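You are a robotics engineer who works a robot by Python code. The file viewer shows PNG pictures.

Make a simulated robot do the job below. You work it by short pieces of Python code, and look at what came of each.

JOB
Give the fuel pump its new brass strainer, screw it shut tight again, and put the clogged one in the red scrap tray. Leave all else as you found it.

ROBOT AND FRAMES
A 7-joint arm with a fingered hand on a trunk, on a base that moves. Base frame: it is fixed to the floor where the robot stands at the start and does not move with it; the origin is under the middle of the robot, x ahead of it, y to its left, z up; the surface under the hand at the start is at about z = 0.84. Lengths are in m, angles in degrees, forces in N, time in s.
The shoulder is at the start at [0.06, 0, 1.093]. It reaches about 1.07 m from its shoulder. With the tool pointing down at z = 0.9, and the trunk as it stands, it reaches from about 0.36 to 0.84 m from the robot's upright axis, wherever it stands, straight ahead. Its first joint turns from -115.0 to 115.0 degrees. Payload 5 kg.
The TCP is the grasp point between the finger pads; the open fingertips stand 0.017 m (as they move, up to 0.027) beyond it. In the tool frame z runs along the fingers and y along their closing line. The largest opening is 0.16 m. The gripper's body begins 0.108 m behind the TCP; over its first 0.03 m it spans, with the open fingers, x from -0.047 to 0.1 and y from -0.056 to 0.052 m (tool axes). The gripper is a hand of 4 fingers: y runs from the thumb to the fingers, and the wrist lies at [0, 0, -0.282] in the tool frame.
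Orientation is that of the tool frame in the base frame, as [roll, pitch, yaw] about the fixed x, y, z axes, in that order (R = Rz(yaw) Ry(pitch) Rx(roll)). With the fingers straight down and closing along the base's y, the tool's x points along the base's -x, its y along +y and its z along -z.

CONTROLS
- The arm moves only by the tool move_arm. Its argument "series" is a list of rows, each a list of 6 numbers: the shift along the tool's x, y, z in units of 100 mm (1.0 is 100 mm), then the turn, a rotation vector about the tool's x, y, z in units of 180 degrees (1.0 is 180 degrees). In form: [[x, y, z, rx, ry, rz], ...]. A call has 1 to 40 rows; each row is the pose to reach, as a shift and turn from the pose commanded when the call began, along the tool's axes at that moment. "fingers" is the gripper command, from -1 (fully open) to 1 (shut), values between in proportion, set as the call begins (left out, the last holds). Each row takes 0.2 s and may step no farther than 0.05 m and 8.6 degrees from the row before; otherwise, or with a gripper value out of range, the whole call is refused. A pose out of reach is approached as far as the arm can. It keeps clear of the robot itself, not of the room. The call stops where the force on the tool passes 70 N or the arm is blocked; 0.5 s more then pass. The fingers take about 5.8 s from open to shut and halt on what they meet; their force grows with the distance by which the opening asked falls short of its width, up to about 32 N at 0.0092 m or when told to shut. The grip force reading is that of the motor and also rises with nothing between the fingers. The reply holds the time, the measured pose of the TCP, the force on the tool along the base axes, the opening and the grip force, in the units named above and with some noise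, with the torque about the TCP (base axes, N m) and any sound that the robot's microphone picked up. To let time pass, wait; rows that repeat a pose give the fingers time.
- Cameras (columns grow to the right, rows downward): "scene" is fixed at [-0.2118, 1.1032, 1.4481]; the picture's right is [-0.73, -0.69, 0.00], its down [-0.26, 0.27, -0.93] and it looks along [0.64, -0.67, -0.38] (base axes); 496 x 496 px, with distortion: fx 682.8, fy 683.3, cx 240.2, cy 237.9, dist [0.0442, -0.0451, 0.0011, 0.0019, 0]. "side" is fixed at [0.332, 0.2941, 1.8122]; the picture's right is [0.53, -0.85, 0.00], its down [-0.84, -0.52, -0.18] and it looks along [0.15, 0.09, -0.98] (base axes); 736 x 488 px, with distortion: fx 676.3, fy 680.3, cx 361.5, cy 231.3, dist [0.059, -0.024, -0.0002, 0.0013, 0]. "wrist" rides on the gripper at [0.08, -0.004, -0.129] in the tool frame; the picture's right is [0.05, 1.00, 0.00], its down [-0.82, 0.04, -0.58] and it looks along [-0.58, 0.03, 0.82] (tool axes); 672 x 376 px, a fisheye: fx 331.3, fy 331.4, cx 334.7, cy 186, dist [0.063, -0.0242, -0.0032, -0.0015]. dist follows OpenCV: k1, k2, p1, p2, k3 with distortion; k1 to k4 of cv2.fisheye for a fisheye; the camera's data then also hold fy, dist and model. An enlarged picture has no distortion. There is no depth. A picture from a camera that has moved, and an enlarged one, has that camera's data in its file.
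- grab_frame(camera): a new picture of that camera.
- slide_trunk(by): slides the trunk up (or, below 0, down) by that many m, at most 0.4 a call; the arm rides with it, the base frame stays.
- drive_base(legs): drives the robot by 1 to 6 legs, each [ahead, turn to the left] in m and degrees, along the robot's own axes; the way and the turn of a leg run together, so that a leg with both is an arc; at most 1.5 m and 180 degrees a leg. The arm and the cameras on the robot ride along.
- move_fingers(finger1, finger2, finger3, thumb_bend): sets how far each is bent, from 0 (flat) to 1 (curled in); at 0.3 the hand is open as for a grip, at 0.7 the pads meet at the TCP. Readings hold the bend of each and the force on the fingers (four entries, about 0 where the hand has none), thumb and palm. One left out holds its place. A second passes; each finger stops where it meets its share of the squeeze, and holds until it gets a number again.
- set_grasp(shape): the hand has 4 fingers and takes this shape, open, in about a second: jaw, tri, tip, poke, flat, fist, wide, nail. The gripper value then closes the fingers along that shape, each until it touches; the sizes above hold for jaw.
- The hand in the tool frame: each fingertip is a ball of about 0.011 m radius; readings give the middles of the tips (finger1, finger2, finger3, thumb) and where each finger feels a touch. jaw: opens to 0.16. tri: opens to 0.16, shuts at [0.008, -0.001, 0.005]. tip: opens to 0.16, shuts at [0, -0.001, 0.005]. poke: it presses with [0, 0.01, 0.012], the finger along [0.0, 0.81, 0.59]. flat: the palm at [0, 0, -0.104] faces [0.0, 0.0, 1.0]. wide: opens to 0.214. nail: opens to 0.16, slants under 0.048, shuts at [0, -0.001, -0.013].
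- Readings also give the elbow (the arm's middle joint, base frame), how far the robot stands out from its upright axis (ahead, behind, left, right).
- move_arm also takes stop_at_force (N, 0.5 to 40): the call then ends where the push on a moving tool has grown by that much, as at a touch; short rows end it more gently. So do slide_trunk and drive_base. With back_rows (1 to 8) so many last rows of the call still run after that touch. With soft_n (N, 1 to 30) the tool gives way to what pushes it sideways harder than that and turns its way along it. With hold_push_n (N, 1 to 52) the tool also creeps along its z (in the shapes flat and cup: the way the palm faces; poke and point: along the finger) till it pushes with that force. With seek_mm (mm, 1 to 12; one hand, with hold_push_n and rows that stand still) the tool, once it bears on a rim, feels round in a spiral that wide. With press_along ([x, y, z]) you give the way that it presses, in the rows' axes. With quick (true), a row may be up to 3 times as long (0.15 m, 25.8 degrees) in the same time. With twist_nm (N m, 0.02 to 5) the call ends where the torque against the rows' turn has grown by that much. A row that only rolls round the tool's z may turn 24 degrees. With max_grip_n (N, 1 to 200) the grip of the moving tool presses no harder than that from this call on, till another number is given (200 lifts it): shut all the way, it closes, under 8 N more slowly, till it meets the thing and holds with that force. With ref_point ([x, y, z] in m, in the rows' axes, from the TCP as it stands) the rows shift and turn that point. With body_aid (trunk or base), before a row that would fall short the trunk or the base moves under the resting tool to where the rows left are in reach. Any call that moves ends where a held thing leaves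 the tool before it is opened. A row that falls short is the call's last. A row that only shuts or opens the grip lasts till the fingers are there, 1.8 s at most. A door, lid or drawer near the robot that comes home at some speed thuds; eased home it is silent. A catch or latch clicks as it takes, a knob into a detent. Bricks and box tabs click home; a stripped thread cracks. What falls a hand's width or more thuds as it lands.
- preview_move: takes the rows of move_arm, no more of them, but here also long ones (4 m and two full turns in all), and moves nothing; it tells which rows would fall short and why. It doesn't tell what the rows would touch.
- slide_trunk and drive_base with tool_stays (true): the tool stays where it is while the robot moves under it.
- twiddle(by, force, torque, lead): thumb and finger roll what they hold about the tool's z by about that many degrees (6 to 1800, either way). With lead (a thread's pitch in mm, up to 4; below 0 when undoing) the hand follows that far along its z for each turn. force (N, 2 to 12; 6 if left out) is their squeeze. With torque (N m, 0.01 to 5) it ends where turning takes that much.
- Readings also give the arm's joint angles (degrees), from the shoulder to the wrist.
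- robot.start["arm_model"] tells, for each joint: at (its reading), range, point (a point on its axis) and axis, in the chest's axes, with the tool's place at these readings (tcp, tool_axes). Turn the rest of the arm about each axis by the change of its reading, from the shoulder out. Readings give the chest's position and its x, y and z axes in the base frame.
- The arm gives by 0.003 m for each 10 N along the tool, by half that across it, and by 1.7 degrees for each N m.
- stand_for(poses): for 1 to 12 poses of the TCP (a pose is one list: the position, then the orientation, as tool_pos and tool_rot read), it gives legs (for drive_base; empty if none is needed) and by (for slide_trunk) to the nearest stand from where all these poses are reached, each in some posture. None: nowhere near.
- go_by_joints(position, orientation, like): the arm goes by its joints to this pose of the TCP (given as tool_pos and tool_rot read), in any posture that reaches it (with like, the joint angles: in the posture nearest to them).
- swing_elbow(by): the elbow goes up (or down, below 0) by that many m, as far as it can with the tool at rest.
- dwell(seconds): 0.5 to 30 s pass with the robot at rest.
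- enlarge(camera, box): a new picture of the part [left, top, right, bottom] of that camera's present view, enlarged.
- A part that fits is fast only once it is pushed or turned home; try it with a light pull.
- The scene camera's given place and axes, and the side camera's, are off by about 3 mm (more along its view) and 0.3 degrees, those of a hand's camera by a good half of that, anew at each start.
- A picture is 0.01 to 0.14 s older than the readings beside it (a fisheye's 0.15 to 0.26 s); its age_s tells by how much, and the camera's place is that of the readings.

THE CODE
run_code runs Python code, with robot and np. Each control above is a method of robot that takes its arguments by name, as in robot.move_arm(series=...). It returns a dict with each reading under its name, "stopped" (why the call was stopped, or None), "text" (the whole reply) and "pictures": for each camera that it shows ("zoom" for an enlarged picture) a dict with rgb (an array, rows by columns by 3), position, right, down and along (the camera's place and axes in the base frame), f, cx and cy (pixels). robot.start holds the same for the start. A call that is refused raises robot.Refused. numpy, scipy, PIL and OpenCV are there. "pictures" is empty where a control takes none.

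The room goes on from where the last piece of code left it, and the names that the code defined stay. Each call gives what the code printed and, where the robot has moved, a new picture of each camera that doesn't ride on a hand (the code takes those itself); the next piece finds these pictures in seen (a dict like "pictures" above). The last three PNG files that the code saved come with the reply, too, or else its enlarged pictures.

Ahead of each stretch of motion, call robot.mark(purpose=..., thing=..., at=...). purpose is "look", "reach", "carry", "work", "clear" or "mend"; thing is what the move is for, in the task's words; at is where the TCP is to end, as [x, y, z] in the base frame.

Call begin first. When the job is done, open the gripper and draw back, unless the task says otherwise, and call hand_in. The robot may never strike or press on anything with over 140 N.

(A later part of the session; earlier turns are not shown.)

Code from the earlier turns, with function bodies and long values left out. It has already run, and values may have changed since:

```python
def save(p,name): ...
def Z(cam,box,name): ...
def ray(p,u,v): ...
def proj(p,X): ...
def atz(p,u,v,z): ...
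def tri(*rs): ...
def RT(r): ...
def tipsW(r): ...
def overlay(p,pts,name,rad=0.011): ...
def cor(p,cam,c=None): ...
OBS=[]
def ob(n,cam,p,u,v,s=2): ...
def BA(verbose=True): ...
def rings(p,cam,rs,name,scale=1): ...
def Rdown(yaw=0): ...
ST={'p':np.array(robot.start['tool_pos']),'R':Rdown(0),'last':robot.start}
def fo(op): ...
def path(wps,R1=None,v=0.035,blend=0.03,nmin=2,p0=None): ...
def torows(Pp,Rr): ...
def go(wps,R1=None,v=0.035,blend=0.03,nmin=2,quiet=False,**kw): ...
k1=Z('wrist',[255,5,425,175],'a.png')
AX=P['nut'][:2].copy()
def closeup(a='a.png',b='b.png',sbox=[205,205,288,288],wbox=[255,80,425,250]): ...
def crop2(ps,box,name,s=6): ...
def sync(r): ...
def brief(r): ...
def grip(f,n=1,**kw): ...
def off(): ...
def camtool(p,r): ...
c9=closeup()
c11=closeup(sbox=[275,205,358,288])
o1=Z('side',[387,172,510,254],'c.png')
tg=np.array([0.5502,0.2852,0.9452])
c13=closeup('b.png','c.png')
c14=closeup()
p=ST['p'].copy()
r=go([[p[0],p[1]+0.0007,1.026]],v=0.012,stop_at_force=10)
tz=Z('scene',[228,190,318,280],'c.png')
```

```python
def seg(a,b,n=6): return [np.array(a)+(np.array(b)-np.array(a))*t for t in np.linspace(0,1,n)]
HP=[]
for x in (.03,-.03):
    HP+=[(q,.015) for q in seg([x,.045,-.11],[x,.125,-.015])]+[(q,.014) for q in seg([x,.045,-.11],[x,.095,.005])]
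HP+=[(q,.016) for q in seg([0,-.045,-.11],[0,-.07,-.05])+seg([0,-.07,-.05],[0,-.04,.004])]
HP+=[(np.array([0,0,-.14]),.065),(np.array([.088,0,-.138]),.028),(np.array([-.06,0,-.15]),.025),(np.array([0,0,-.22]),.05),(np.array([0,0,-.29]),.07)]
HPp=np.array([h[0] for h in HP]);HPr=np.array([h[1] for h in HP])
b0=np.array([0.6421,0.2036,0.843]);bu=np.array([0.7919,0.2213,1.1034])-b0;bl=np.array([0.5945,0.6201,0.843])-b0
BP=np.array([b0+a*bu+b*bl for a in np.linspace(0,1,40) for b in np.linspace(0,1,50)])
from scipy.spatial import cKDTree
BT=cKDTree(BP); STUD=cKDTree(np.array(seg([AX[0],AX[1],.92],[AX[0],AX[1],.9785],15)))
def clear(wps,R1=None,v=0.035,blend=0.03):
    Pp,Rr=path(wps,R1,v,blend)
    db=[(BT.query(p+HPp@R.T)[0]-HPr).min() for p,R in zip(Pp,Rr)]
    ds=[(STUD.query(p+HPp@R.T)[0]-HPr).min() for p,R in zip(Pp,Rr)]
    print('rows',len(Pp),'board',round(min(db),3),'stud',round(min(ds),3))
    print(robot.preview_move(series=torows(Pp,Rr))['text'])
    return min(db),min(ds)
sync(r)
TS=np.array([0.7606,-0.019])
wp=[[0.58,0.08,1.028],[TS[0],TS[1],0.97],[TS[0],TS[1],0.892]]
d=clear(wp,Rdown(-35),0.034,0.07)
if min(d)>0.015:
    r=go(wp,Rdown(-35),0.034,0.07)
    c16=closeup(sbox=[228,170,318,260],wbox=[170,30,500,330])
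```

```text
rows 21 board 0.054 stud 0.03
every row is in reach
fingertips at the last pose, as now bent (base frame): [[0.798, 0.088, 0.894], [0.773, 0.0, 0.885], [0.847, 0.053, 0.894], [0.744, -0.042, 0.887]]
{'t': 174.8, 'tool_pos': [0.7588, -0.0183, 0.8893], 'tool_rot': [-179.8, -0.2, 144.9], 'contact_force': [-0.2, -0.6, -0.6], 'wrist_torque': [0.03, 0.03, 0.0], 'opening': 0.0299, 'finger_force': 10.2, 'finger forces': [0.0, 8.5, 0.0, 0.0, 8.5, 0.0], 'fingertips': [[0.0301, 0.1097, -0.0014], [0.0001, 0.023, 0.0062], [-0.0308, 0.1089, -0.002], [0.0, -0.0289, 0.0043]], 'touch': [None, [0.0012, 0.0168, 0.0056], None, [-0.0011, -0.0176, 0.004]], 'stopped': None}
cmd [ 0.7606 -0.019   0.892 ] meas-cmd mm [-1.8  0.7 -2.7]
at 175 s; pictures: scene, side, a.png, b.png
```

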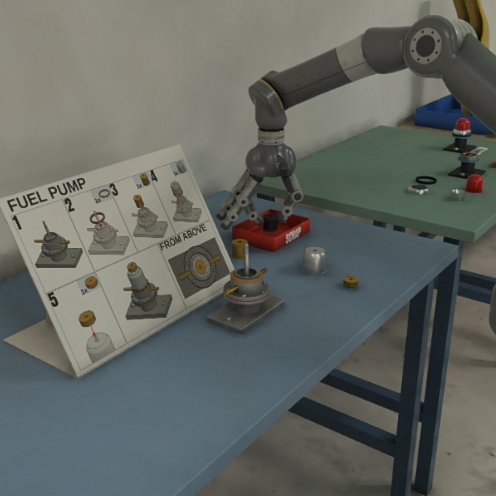

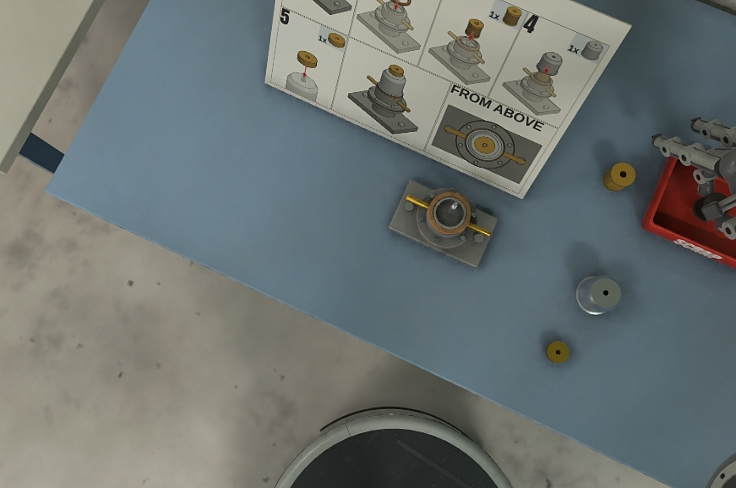

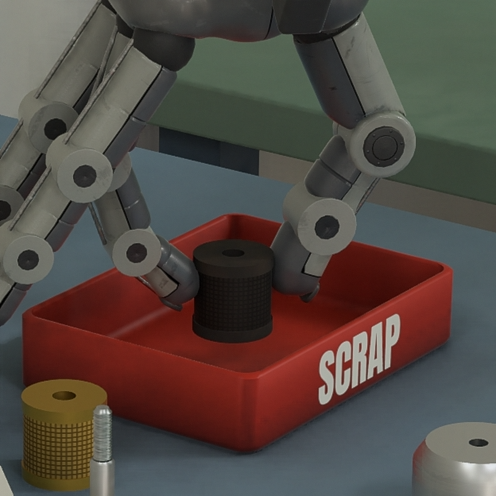

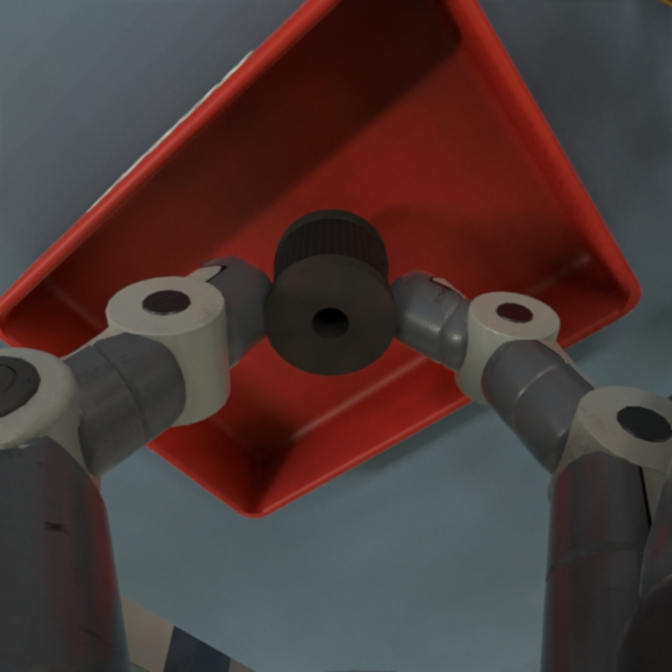

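```python
r=go([[TS[0],TS[1],0.871]],nmin=9,stop_at_force=2.5)
if r['stopped'] and r['tool_pos'][2]<0.8785:
    robot.mark(purpose='clear',thing='clogged strainer',at=[float(x) for x in r['tool_pos']])
    r=grip(fo(0.047))
c17=closeup(sbox=[228,180,318,270],wbox=[170,30,500,330])
n1=Z('side',[520,260,643,380],'c.png')
```

```text
{'t': 177.1, 'tool_pos': [0.7608, -0.0177, 0.8727], 'tool_rot': [-179.8, -0.2, 144.9], 'contact_force': [0.4, 0.7, 2.0], 'wrist_torque': [0.05, 0.0, 0.01], 'opening': 0.0295, 'finger_force': 10.5, 'finger forces': [0.1, 8.6, 0.1, 0.0, 8.8, 0.0], 'fingertips': [[0.0301, 0.0989, 0.0024], [0.0001, 0.0245, 0.0056], [-0.0296, 0.0994, 0.0036], [-0.0002, -0.0268, 0.0025]], 'touch': [None, [0.0009, 0.0161, 0.0057], None, [-0.0017, -0.0172, 0.0031]], 'stopped': "stopped in row 9: the force on the tool changed by as much as was asked; the commanded pose now lies on the row's line, as far along as the tool got"}
  >> stopped in row 9: the force on the tool changed by as much as was asked; the commanded pose now lies on the row's line, as far along as the tool got
cmd [ 0.7608 -0.0177  0.8727] meas-cmd mm [0. 0. 0.]
{'t': 178.5, 'tool_pos': [0.7609, -0.0177, 0.8722], 'tool_rot': [-179.8, -0.2, 144.9], 'contact_force': [-0.8, 0.2, -0.3], 'mean force': [-0.16, 0.05, 0.73], 'wrist_torque': [-0.04, -0.03, -0.01], 'opening': 0.0468, 'finger_force': 0.1, 'finger forces': [0.1, 0.0, 0.1, 0.0, 0.0, 0.0], 'fingertips': [[0.0299, 0.1239, -0.0142], [-0.0004, 0.0343, 0.0058], [-0.0296, 0.1239, -0.0142], [0.0006, -0.037, 0.0037]], 'stopped': None}
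at 179 s; pictures: scene, side, a.png, b.png, c.png
```

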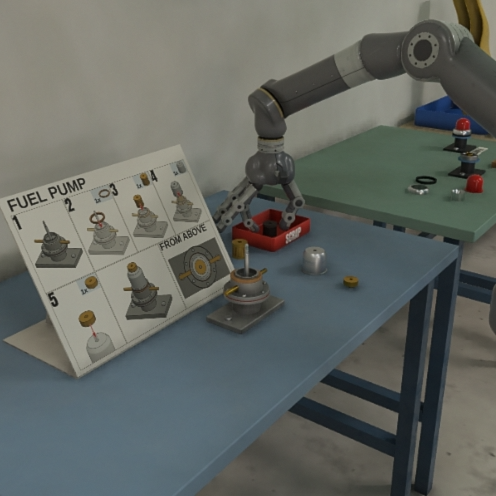

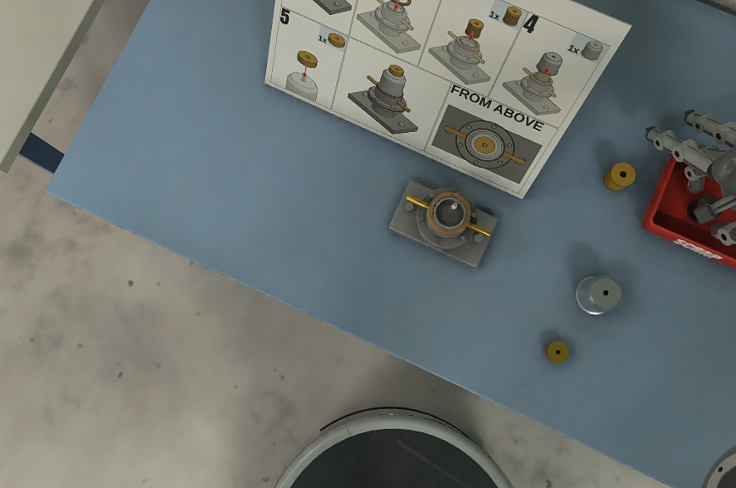

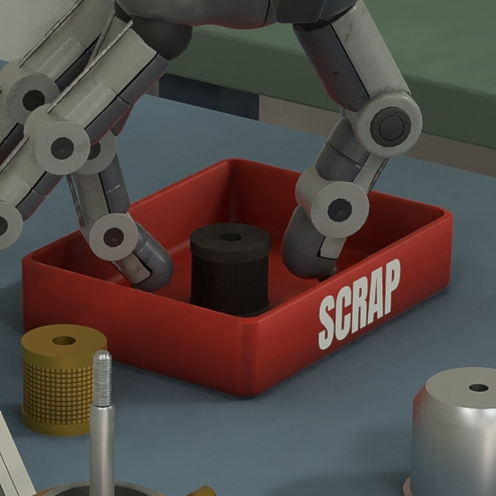

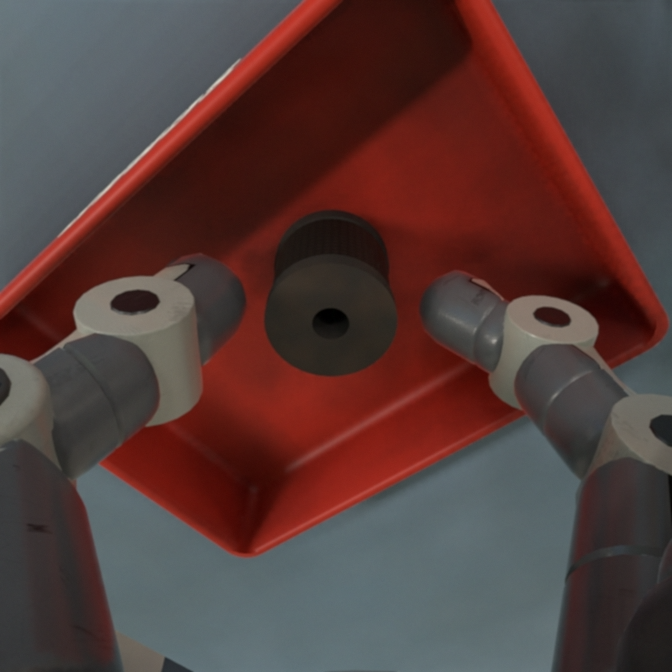

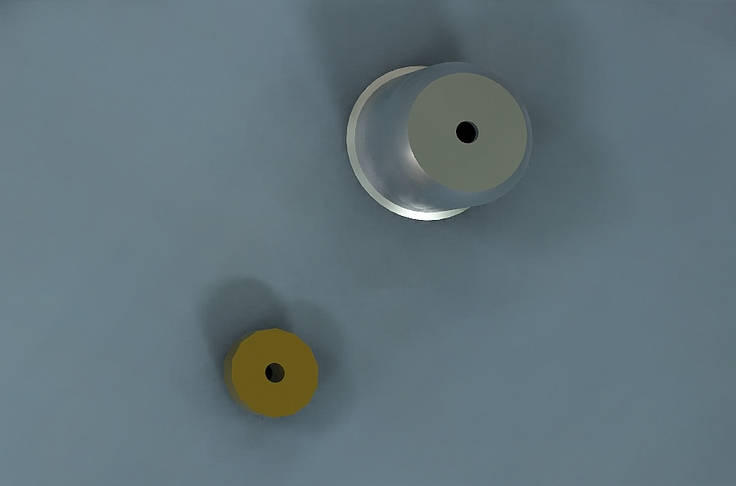

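```python
OBS[:]=[o for o in OBS if not (o[1]=='wrist' and o[2]['f']==k1['f'] and o[2]['cx']==k1['cx'])]
ob('stud','scene',c9[0],248,233);ob('stud','wrist',c9[1],303.5,464,5);ob('stud','wrist',c14[1],309.5,523,5);ob('stud','side',o1,410.5,189.5)
for n,u,v in [('f2',96,56),('f3',503,26),('b2',604,46)]: ob(n,'wrist',c9[1],u,v,4)
for n,u,v in [('f2',88,77),('f3',516,46),('b2',617,61)]: ob(n,'wrist',c14[1],u,v,4)
ob('bowlT','scene',c11[0],238.5,270);ob('bowlT','wrist',c11[1],304,400,5);ob('bowlT','side',n1,467.5,132)
ob('nutT','scene',c11[0],453,442.5);ob('nutT','side',n1,275,372.5)
ob('oldT','scene',c17[0],231,237);ob('oldT','wrist',c17[1],331,323.5,3)
ob('str','scene',c17[0],64,340.5)
P=BA()
NEW=P['str'].copy()
sync(r)
tg=np.array([NEW[0]+0.0009,NEW[1]+0.0009,NEW[2]-0.0035])
robot.mark(purpose='reach',thing='new brass strainer',at=[float(x) for x in tg])
p=ST['p']
wp=[[p[0],p[1],0.935],[tg[0],tg[1],0.935],tg]
d=clear(wp,Rdown(-45),0.028,0.035)
if min(d)>0.015:
    r=go(wp,Rdown(-45),0.028,0.035)
    c18=closeup(sbox=[198,200,281,283])
```

```text
scene [ 0.6272  1.7685 -1.6603] [-0.0533 -0.0572 -0.1565]
side [ 2.0149  1.5032 -2.7164] [-0.2548  0.1563 -0.1335]
wrist [-0.6266  0.1679 -2.3264] [-0.076   0.0661 -0.0809]
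b1 [0.5566 0.2294 0.8555] [0.8 0.7 1.8]
b2 [0.5431 0.3386 0.8554] [0.7 0.6 1.2]
bowlT [0.5757 0.0473 0.8857] [0.8 0.6 1. ]
f1 [0.5142 0.2794 0.8959] [0.6 0.6 0.9]
f2 [0.5359 0.2507 0.8959] [0.6 0.5 0.9]
f3 [0.5279 0.3127 0.8961] [0.6 0.5 1. ]
nut [0.5499 0.2837 0.9793] [0.6 0.6 0.7]
nutT [0.4763 0.0564 0.8549] [0.9 1.  1.3]
oldT [ 0.7578 -0.0184  0.8796] [1.3 1.1 1.6]
str [0.7387 0.1034 0.8741] [0.9 0.7 1.1]
stud [0.5499 0.284  0.9782] [0.6 0.5 0.8]
t0 [0.5141 0.12   1.0687] [0.5 0.5 0.5]
t1 [0.5441 0.1195 1.0692] [0.5 0.5 0.5]
t2 [0.5745 0.1192 1.0688] [0.5 0.5 0.5]
t3 [ 0.5441 -0.0613  1.072 ] [0.6 0.6 0.6]
u0 [0.5198 0.4082 1.0411] [0.6 0.6 0.5]
u1 [0.5492 0.3181 1.0193] [0.5 0.5 0.5]
u3 [0.5491 0.2469 1.0212] [0.5 0.5 0.5]
[[-0.1, 0.1], [0.2, -0.0], [0.2, -0.2], [-0.0, -0.0], [-0.3, 0.3], [-0.1, 0.3], [-0.0, 0.0], [-0.0, 0.1], [-0.4, -0.0], [0.0, -0.1], [0.2, -0.0], [0.1, -0.2], [-0.2, 0.1], [0.2, -0.0], [0.6, -0.1], [-0.3, 0.5], [-0.3, 0.2], [0.2, 0.1], [-0.5, 0.5], [0.1, -0.1], [0.1, 0.3], [0.3, -0.7], [0.0, -0.2], [0.1, 0.4], [-0.0, 0.3], [-0.5, -0.1], [-0.1, -0.2], [-0.4, 0.3], [0.9, -0.1], [0.5, -0.7], [0.2, -0.1], [0.6, 0.5], [0.1, 0.0], [-1.2, 0.0], [1.1, -0.1], [0.0, -0.1], [-1.3, 0.4], [-1.1, 0.7], [-1.3, 0.3], [0.6, -0.3], [1.0, -0.1], [0.7, -0.1], [-0.2, -0.4], [0.2, -0.9], [0.5, -0.4], [0.0, 0.0], [-0.0, -0.0], [-0.2, -0.1], [-0.2, -0.1], [0.0, 0.2]]
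rows 13 board 0.038 stud 0.148
every row is in reach
fingertips at the last pose, as now bent (base frame): [[0.805, 0.212, 0.886], [0.762, 0.127, 0.866], [0.847, 0.17, 0.886], [0.713, 0.078, 0.867]]
{'t': 181.4, 'tool_pos': [0.7385, 0.1037, 0.8704], 'tool_rot': [179.9, 0.0, 135.3], 'contact_force': [0.7, -0.1, 0.1], 'wrist_torque': [0.04, 0.02, 0.0], 'opening': 0.0474, 'finger_force': 0.1, 'finger forces': [0.1, 0.1, 0.0, 0.1, 0.1, 0.0], 'fingertips': [[0.0305, 0.1249, -0.0145], [-0.0004, 0.0343, 0.0058], [-0.0296, 0.1251, -0.0149], [0.0006, -0.037, 0.0037]], 'stopped': None}
cmd [0.7396 0.1043 0.8706] meas-cmd mm [-1.1 -0.6 -0.2]
at 181 s; pictures: scene, side, a.png, b.png
```

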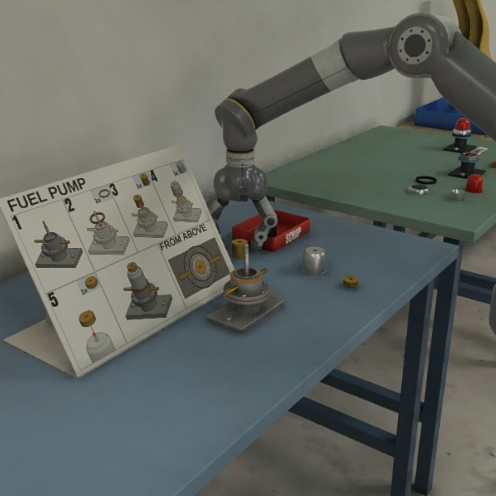

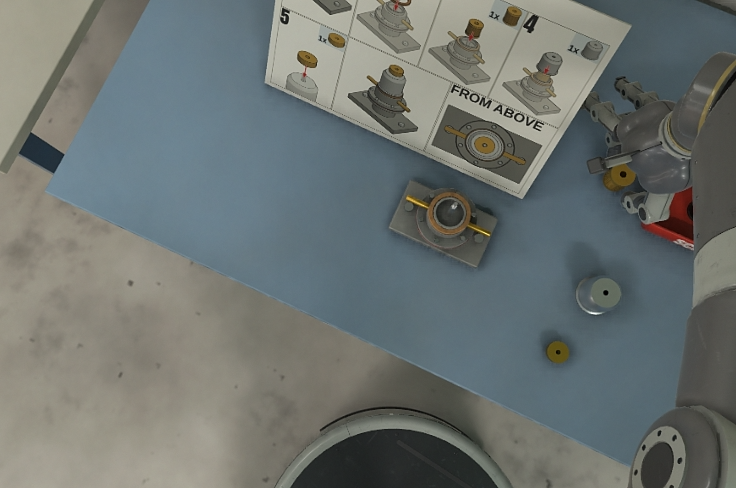

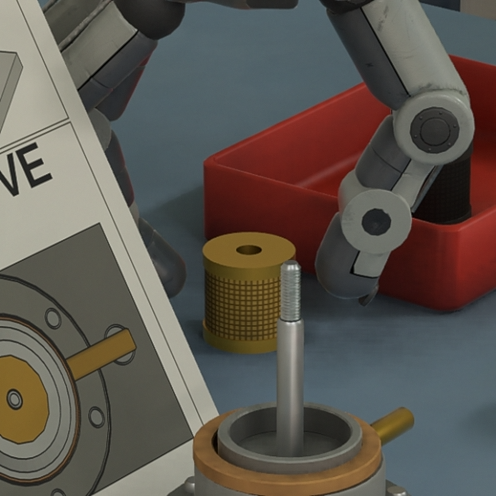

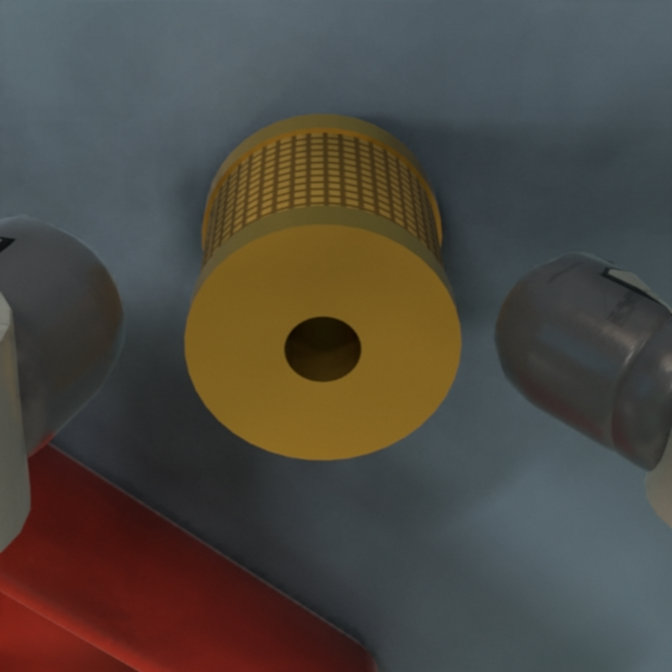

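```python
r=go([ST['p']+np.array([0.0009,0.0007,0])],nmin=2,fingers=fo(0.038),quiet=True)
r=grip(1,max_grip_n=10); r19=r
c19=closeup(sbox=[198,200,281,283])
```

```text
cmd [0.7405 0.105  0.8706] meas-cmd mm [-0.8 -0.2  0.9]
{'t': 184.0, 'tool_pos': [0.7397, 0.1048, 0.8714], 'tool_rot': [179.9, 0.0, 135.3], 'contact_force': [0.1, 0.1, -0.8], 'mean force': [0.05, -0.14, -0.01], 'wrist_torque': [-0.02, -0.02, -0.03], 'opening': 0.029, 'finger_force': 9.6, 'finger forces': [0.0, 8.2, 0.1, 0.0, 8.2, 0.0], 'fingertips': [[0.0301, 0.1049, -0.0001], [0.0003, 0.0247, 0.0059], [-0.0303, 0.1072, -0.001], [0.0001, -0.0262, 0.0045]], 'touch': [None, [0.0012, 0.0168, 0.0058], None, [-0.0028, -0.0158, 0.0035]], 'stopped': None}
at 184 s; pictures: scene, side, a.png, b.png
```

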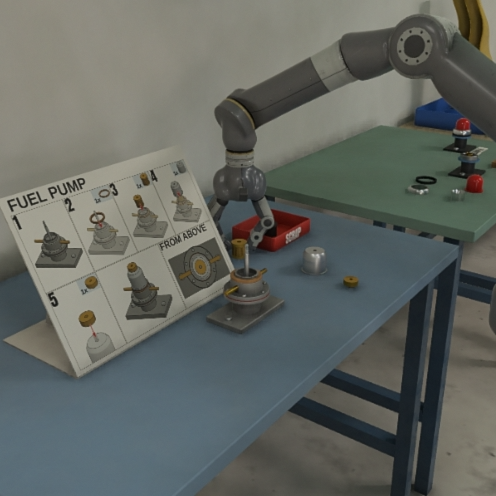

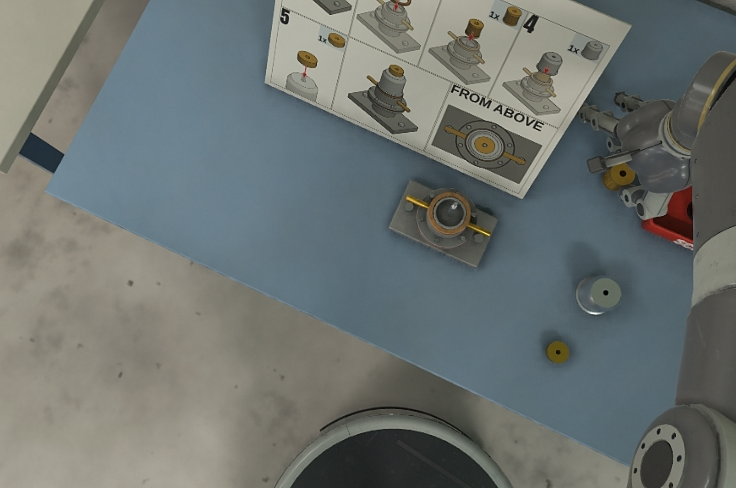

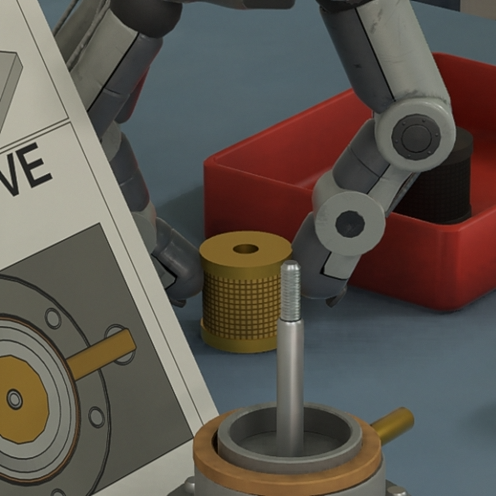

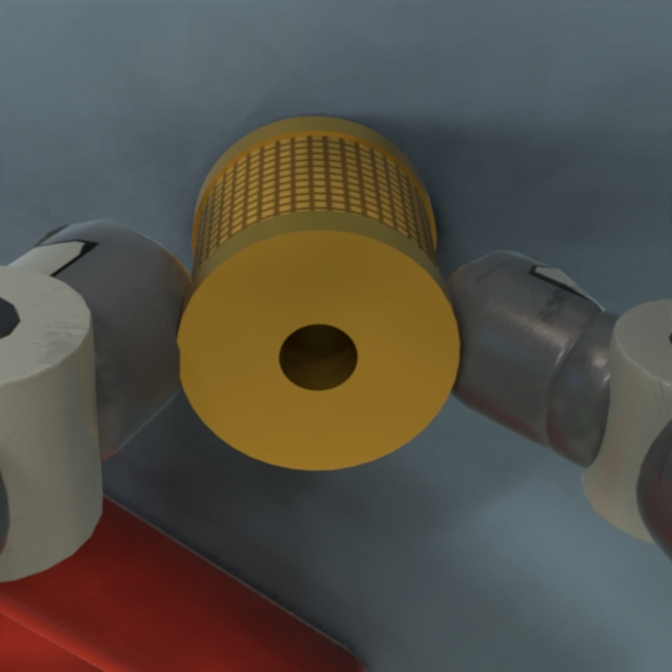

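```python
AX=P['stud'][:2].copy()
sync(r);p=ST['p']
robot.mark(purpose='carry',thing='new brass strainer',at=[float(AX[0]),float(AX[1]),0.9455])
wp=[[p[0],p[1]-0.005,0.94],[0.575,0.09,1.02],[AX[0],AX[1]+0.0005,1.045],[AX[0],AX[1]+0.0005,1.016]]
d=clear(wp,Rdown(0),0.032,0.06)
if min(d)>0.015:
    r=go(wp,Rdown(0),0.032,0.06,quiet=True)
    r=robot.dwell(seconds=0.5);brief(r);ST['last']=r; r20=r
    c20=closeup()
    s20=Z('side',[387,172,510,254],'c.png')
```

```text
rows 21 board -0.004 stud 0.035
every row is in reach
fingertips at the last pose, as now bent (base frame): [[0.52, 0.389, 1.016], [0.55, 0.309, 1.01], [0.58, 0.391, 1.017], [0.549, 0.258, 1.012]]
at 184 s; pictures: scene, side
```

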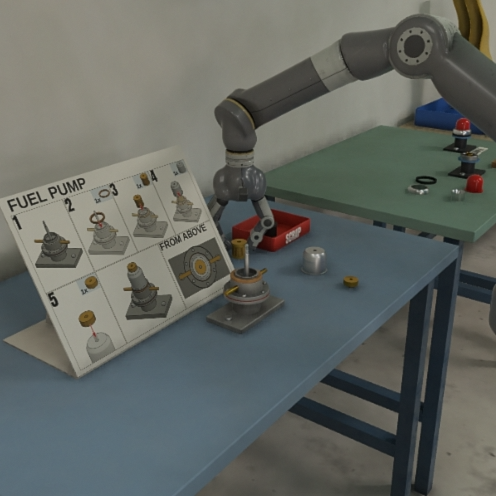

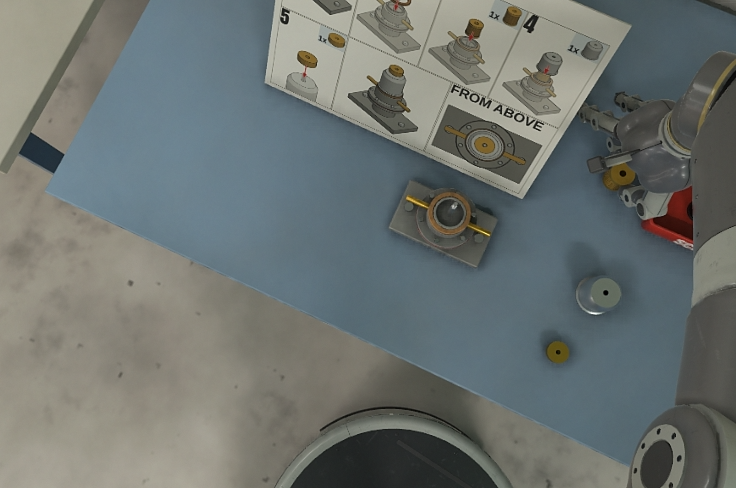

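```python
wp=[[p[0],p[1],0.925],[0.70,0.045,0.965],[0.575,0.06,1.02],[AX[0],AX[1]+0.0005,1.045],[AX[0],AX[1]+0.0005,1.016]]
d=clear(wp,Rdown(0),0.032,0.06)
if min(d)>0.02:
    r=go(wp,Rdown(0),0.032,0.06,quiet=True)
    r=robot.dwell(seconds=0.5);brief(r);ST['last']=r; r20=r
    c20=closeup()
    s20=Z('side',[387,172,510,254],'c.png')
```

```text
rows 23 board 0.024 stud 0.036
every row is in reach
fingertips at the last pose, as now bent (base frame): [[0.52, 0.389, 1.016], [0.55, 0.309, 1.01], [0.58, 0.391, 1.017], [0.549, 0.258, 1.012]]
cmd [0.5499 0.2845 1.016 ] meas-cmd mm [-0.3  1.1 -0.3]
{'t': 189.4, 'tool_pos': [0.5495, 0.2856, 1.0159], 'tool_rot': [179.9, 0.2, 180.0], 'contact_force': [0.1, -0.3, 0.5], 'mean force': [-0.01, -0.29, 0.25], 'wrist_torque': [-0.01, 0.02, -0.01], 'opening': 0.029, 'finger_force': 10.3, 'finger forces': [0.0, 8.4, 0.1, 0.0, 8.5, 0.0], 'fingertips': [[0.0302, 0.1016, 0.0022], [0.0003, 0.0247, 0.0059], [-0.0305, 0.0958, 0.0036], [0.0001, -0.0262, 0.0045]], 'touch': [None, [0.0006, 0.0174, 0.0058], None, [-0.0032, -0.0164, 0.0044]], 'stopped': None}
at 189 s; pictures: scene, side, a.png, b.png, c.png
```

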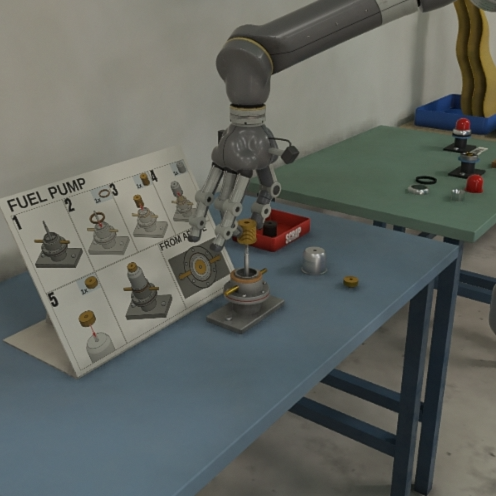

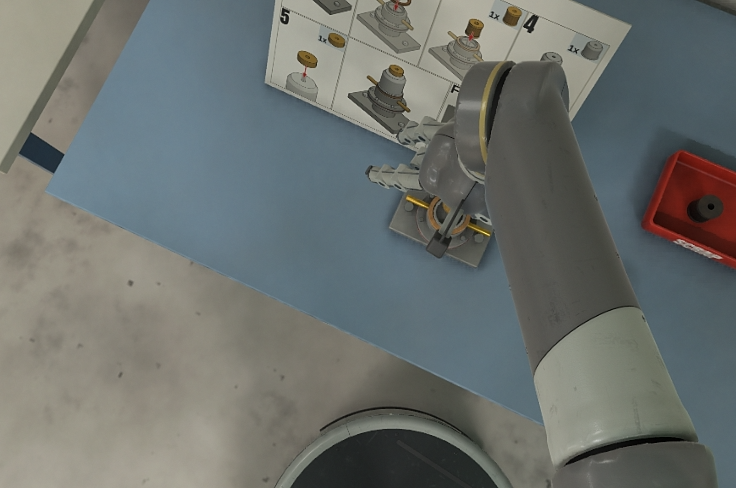

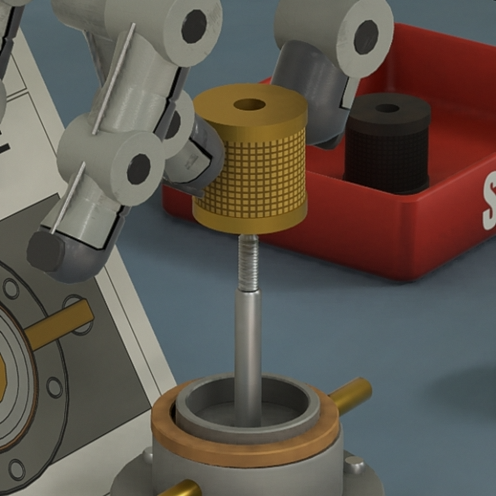

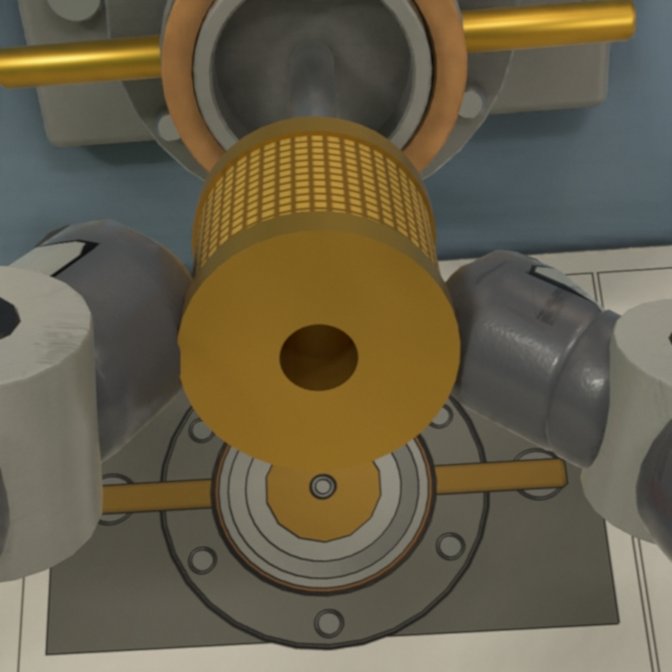

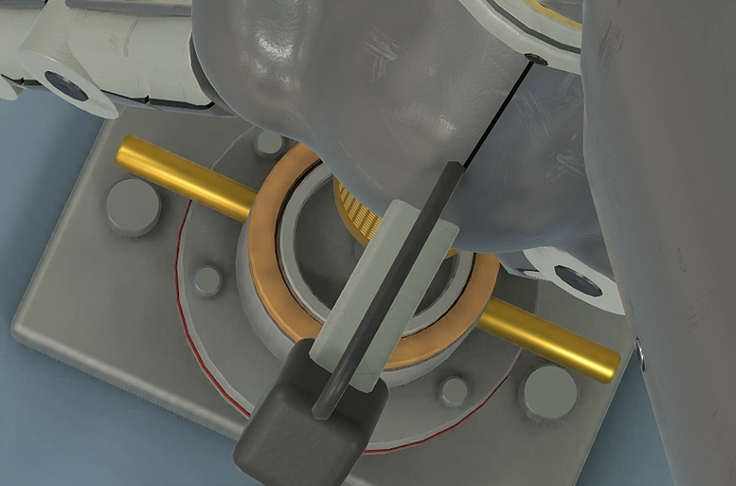

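```python
X,e=tri(ray(cor(c20[0],'scene'),250,104.5),ray(cor(c20[1],'wrist'),319,357));print(X,e)
print('pump ring centre by wrist',atz(cor(c20[1],'wrist'),192,68,.9235),atz(cor(c20[1],'wrist'),432,60,.9235))
rs=[(X[0],X[1],X[2],.017),(X[0],X[1],X[2]-.034,.017),(X[0],X[1],X[2]-.029,.017),(AX[0],AX[1],.9235,.022)]
rings(c20[0],'scene',rs,'a.png',2);rings(c20[1],'wrist',rs,'b.png',1.5);rings(s20,'side',rs,'c.png',1.5)
```

```text
[0.5484 0.2848 1.0197] [0.0002, 0.0002]
pump ring centre by wrist [0.5484 0.2621 0.9235] [0.5446 0.3056 0.9235]
at 189 s; pictures: a.png, b.png, c.png
```

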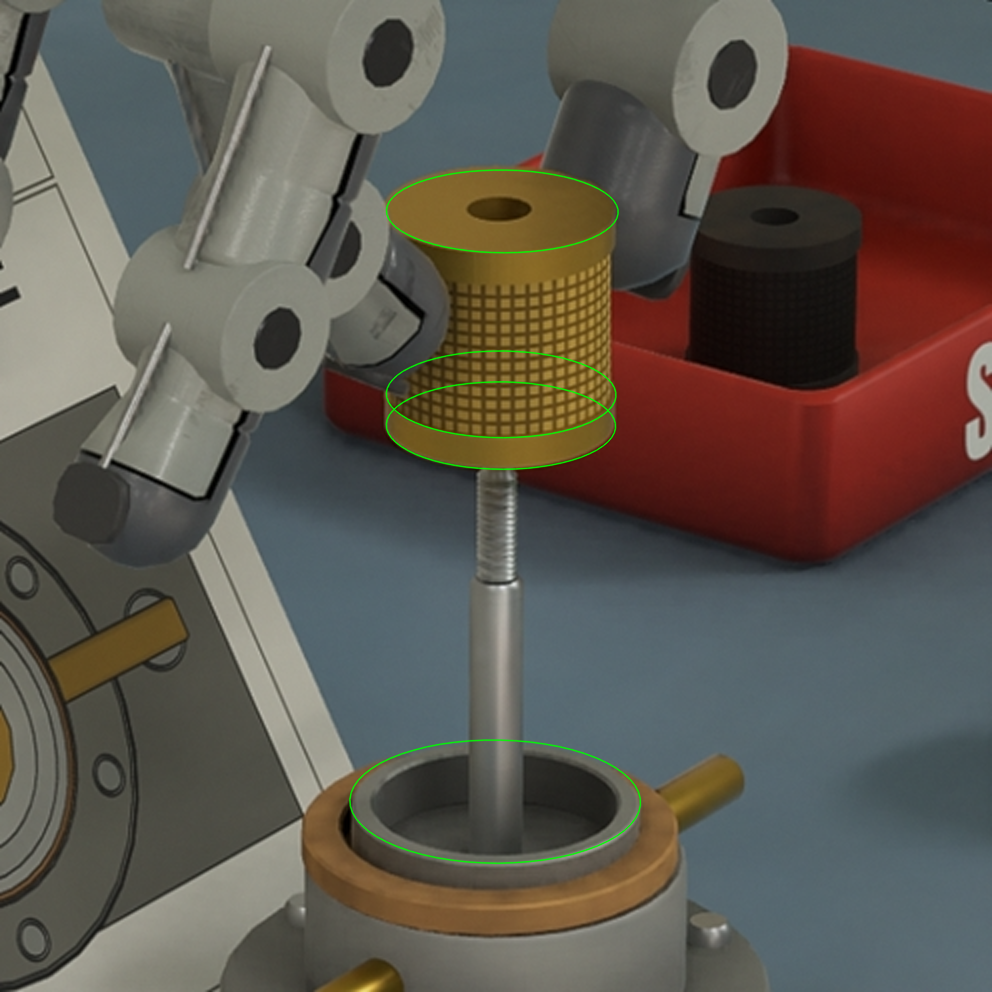

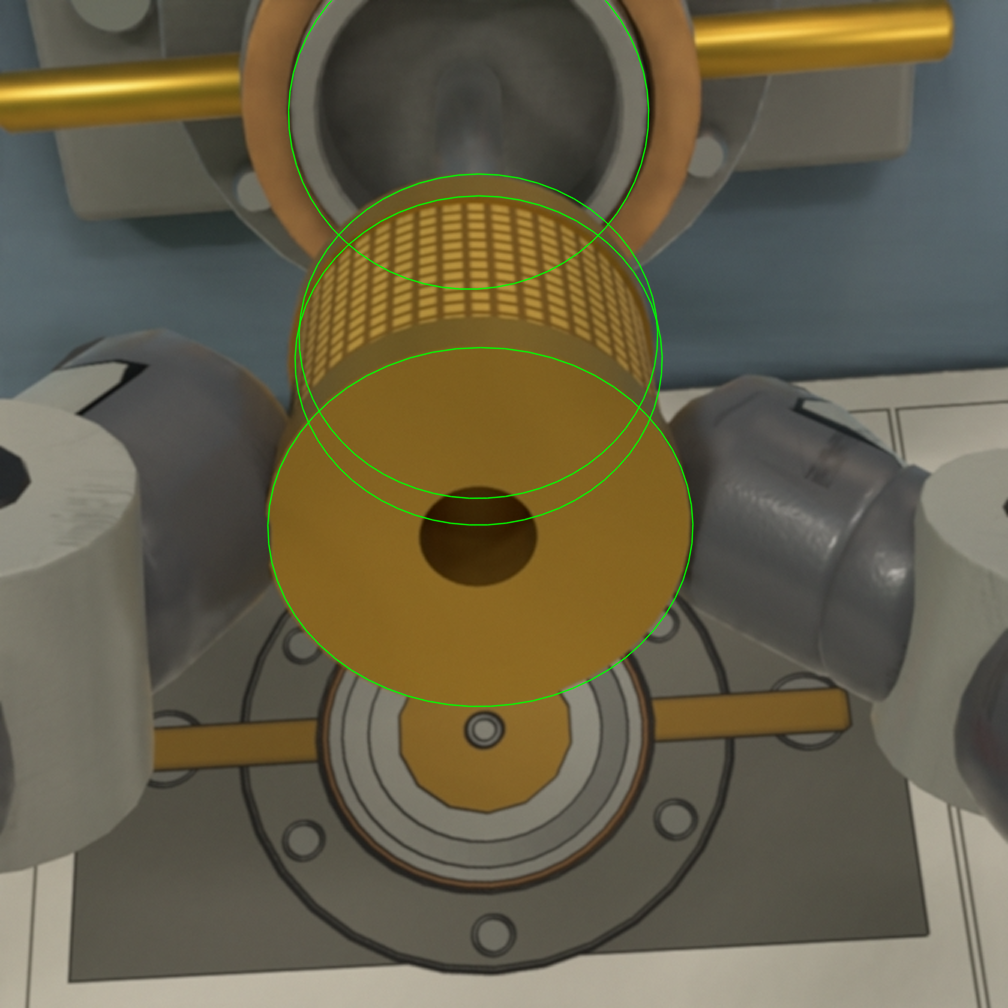

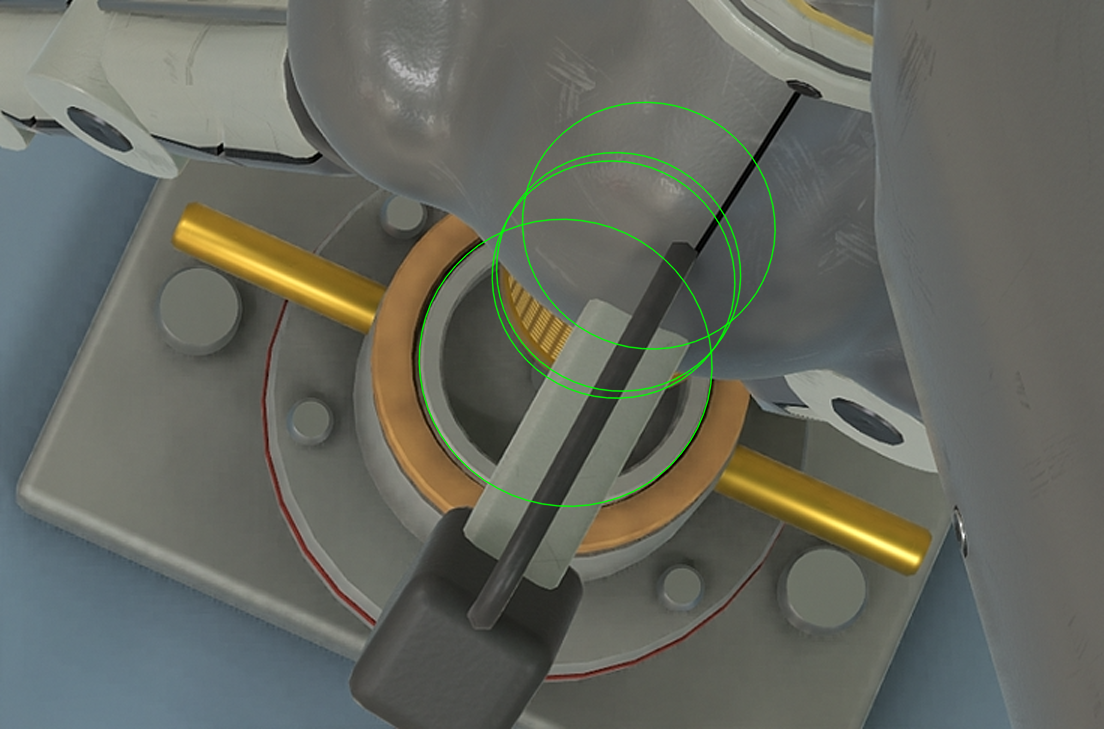

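```python
p=ST['p']+np.array([0.0009,-0.0003,0])
r=go([[p[0],p[1],1.012],[p[0],p[1],0.9425]],v=0.007,blend=0.002,stop_at_force=4)
c21=closeup()
```

```text
{'t': 193.8, 'tool_pos': [0.5526, 0.2845, 0.9457], 'tool_rot': [179.8, 0.2, -179.9], 'contact_force': [0.1, -1.0, 2.4], 'wrist_torque': [0.07, 0.01, 0.03], 'opening': 0.0297, 'finger_force': 9.9, 'finger forces': [0.1, 9.5, 0.0, 0.1, 9.7, 0.0], 'fingertips': [[0.0302, 0.1016, 0.0022], [0.0003, 0.0247, 0.0059], [-0.0305, 0.0958, 0.0036], [0.0001, -0.0262, 0.0045]], 'touch': [None, [0.0015, 0.0179, 0.0056], None, [-0.0024, -0.0157, 0.0042]], 'stopped': "stopped in row 16: the force on the tool changed by as much as was asked; the commanded pose now lies on the row's line, as far along as the tool got"}
  >> stopped in row 16: the force on the tool changed by as much as was asked; the commanded pose now lies on the row's line, as far along as the tool got
cmd [0.5526 0.2845 0.9457] meas-cmd mm [0. 0. 0.]
at 194 s; pictures: scene, side, a.png, b.png
```

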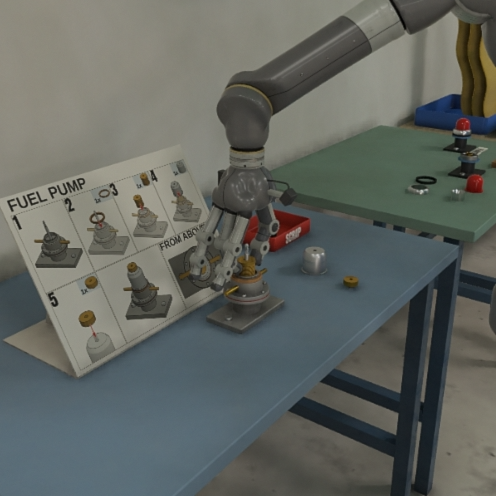

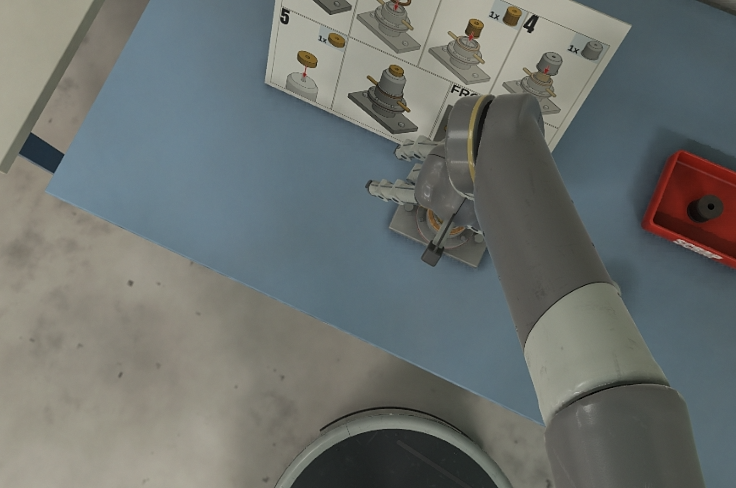

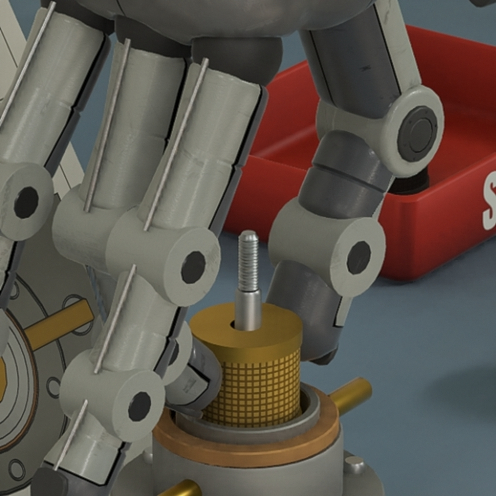

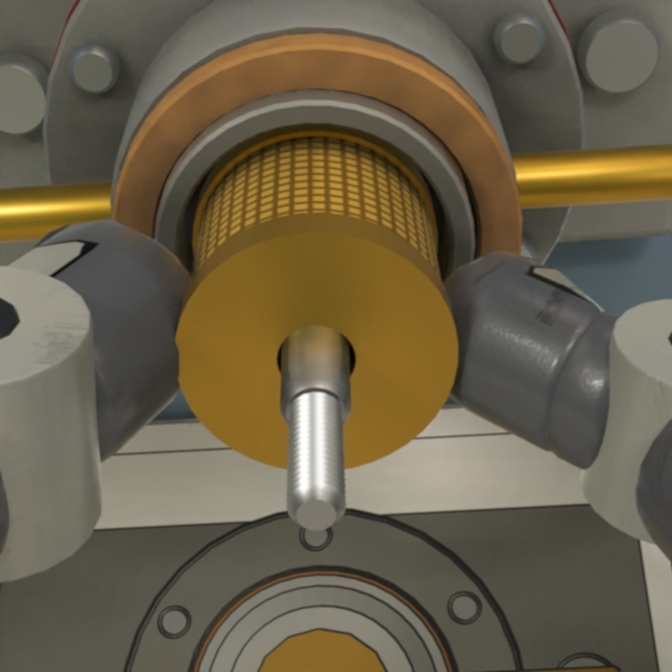

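```python
robot.mark(purpose='clear',thing='new brass strainer',at=[float(x) for x in r['tool_pos']])
r=grip(fo(0.062))
c22=closeup()
crop2([c13[0],c22[0]],[170,280,330,440],'c.png',4)
sync(r);p=ST['p']
tg=np.array([0.5757,0.0488,0.8757])
robot.mark(purpose='reach',thing='bowl of the fuel pump',at=[float(x) for x in tg])
wp=[[p[0],p[1],1.035],[tg[0],tg[1],1.025],tg]
d=clear(wp,Rdown(0),0.032,0.045)
if min(d)>0.008:
    r=go(wp,Rdown(0),0.032,0.045)
    c23=closeup(sbox=[275,205,358,288])
```

```text
{'t': 195.6, 'tool_pos': [0.5526, 0.2846, 0.9452], 'tool_rot': [179.9, 0.2, -179.9], 'contact_force': [-0.7, -0.4, 0.7], 'mean force': [0.02, 0.03, 0.4], 'wrist_torque': [-0.01, -0.02, -0.01], 'opening': 0.0618, 'finger_force': 0.0, 'finger forces': [0.0, 0.1, 0.0, 0.0, 0.1, 0.0], 'fingertips': [[0.0309, 0.1217, -0.0125], [0.0011, 0.0412, 0.0054], [-0.0297, 0.1251, -0.0151], [-0.0003, -0.0431, 0.0038]], 'stopped': None}
rows 21 board 0.049 stud 0.024
every row is in reach
fingertips at the last pose, as now bent (base frame): [[0.543, 0.17, 0.887], [0.573, 0.089, 0.869], [0.603, 0.173, 0.89], [0.572, 0.005, 0.871]]
{'t': 200.2, 'tool_pos': [0.571, 0.0474, 0.8752], 'tool_rot': [-180.0, 0.0, 179.5], 'contact_force': [-0.2, -0.4, -0.3], 'wrist_torque': [-0.02, -0.01, 0.02], 'opening': 0.0622, 'finger_force': 0.1, 'finger forces': [0.1, 0.1, 0.0, 0.0, 0.0, 0.0], 'fingertips': [[0.0297, 0.1238, -0.0147], [0.0011, 0.0412, 0.0054], [-0.0297, 0.1251, -0.0151], [-0.0003, -0.0431, 0.0038]], 'stopped': None}
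cmd [0.5757 0.0488 0.8757] meas-cmd mm [-4.7 -1.4 -0.5]
at 200 s; pictures: scene, side, c.png, a.png, b.png
```

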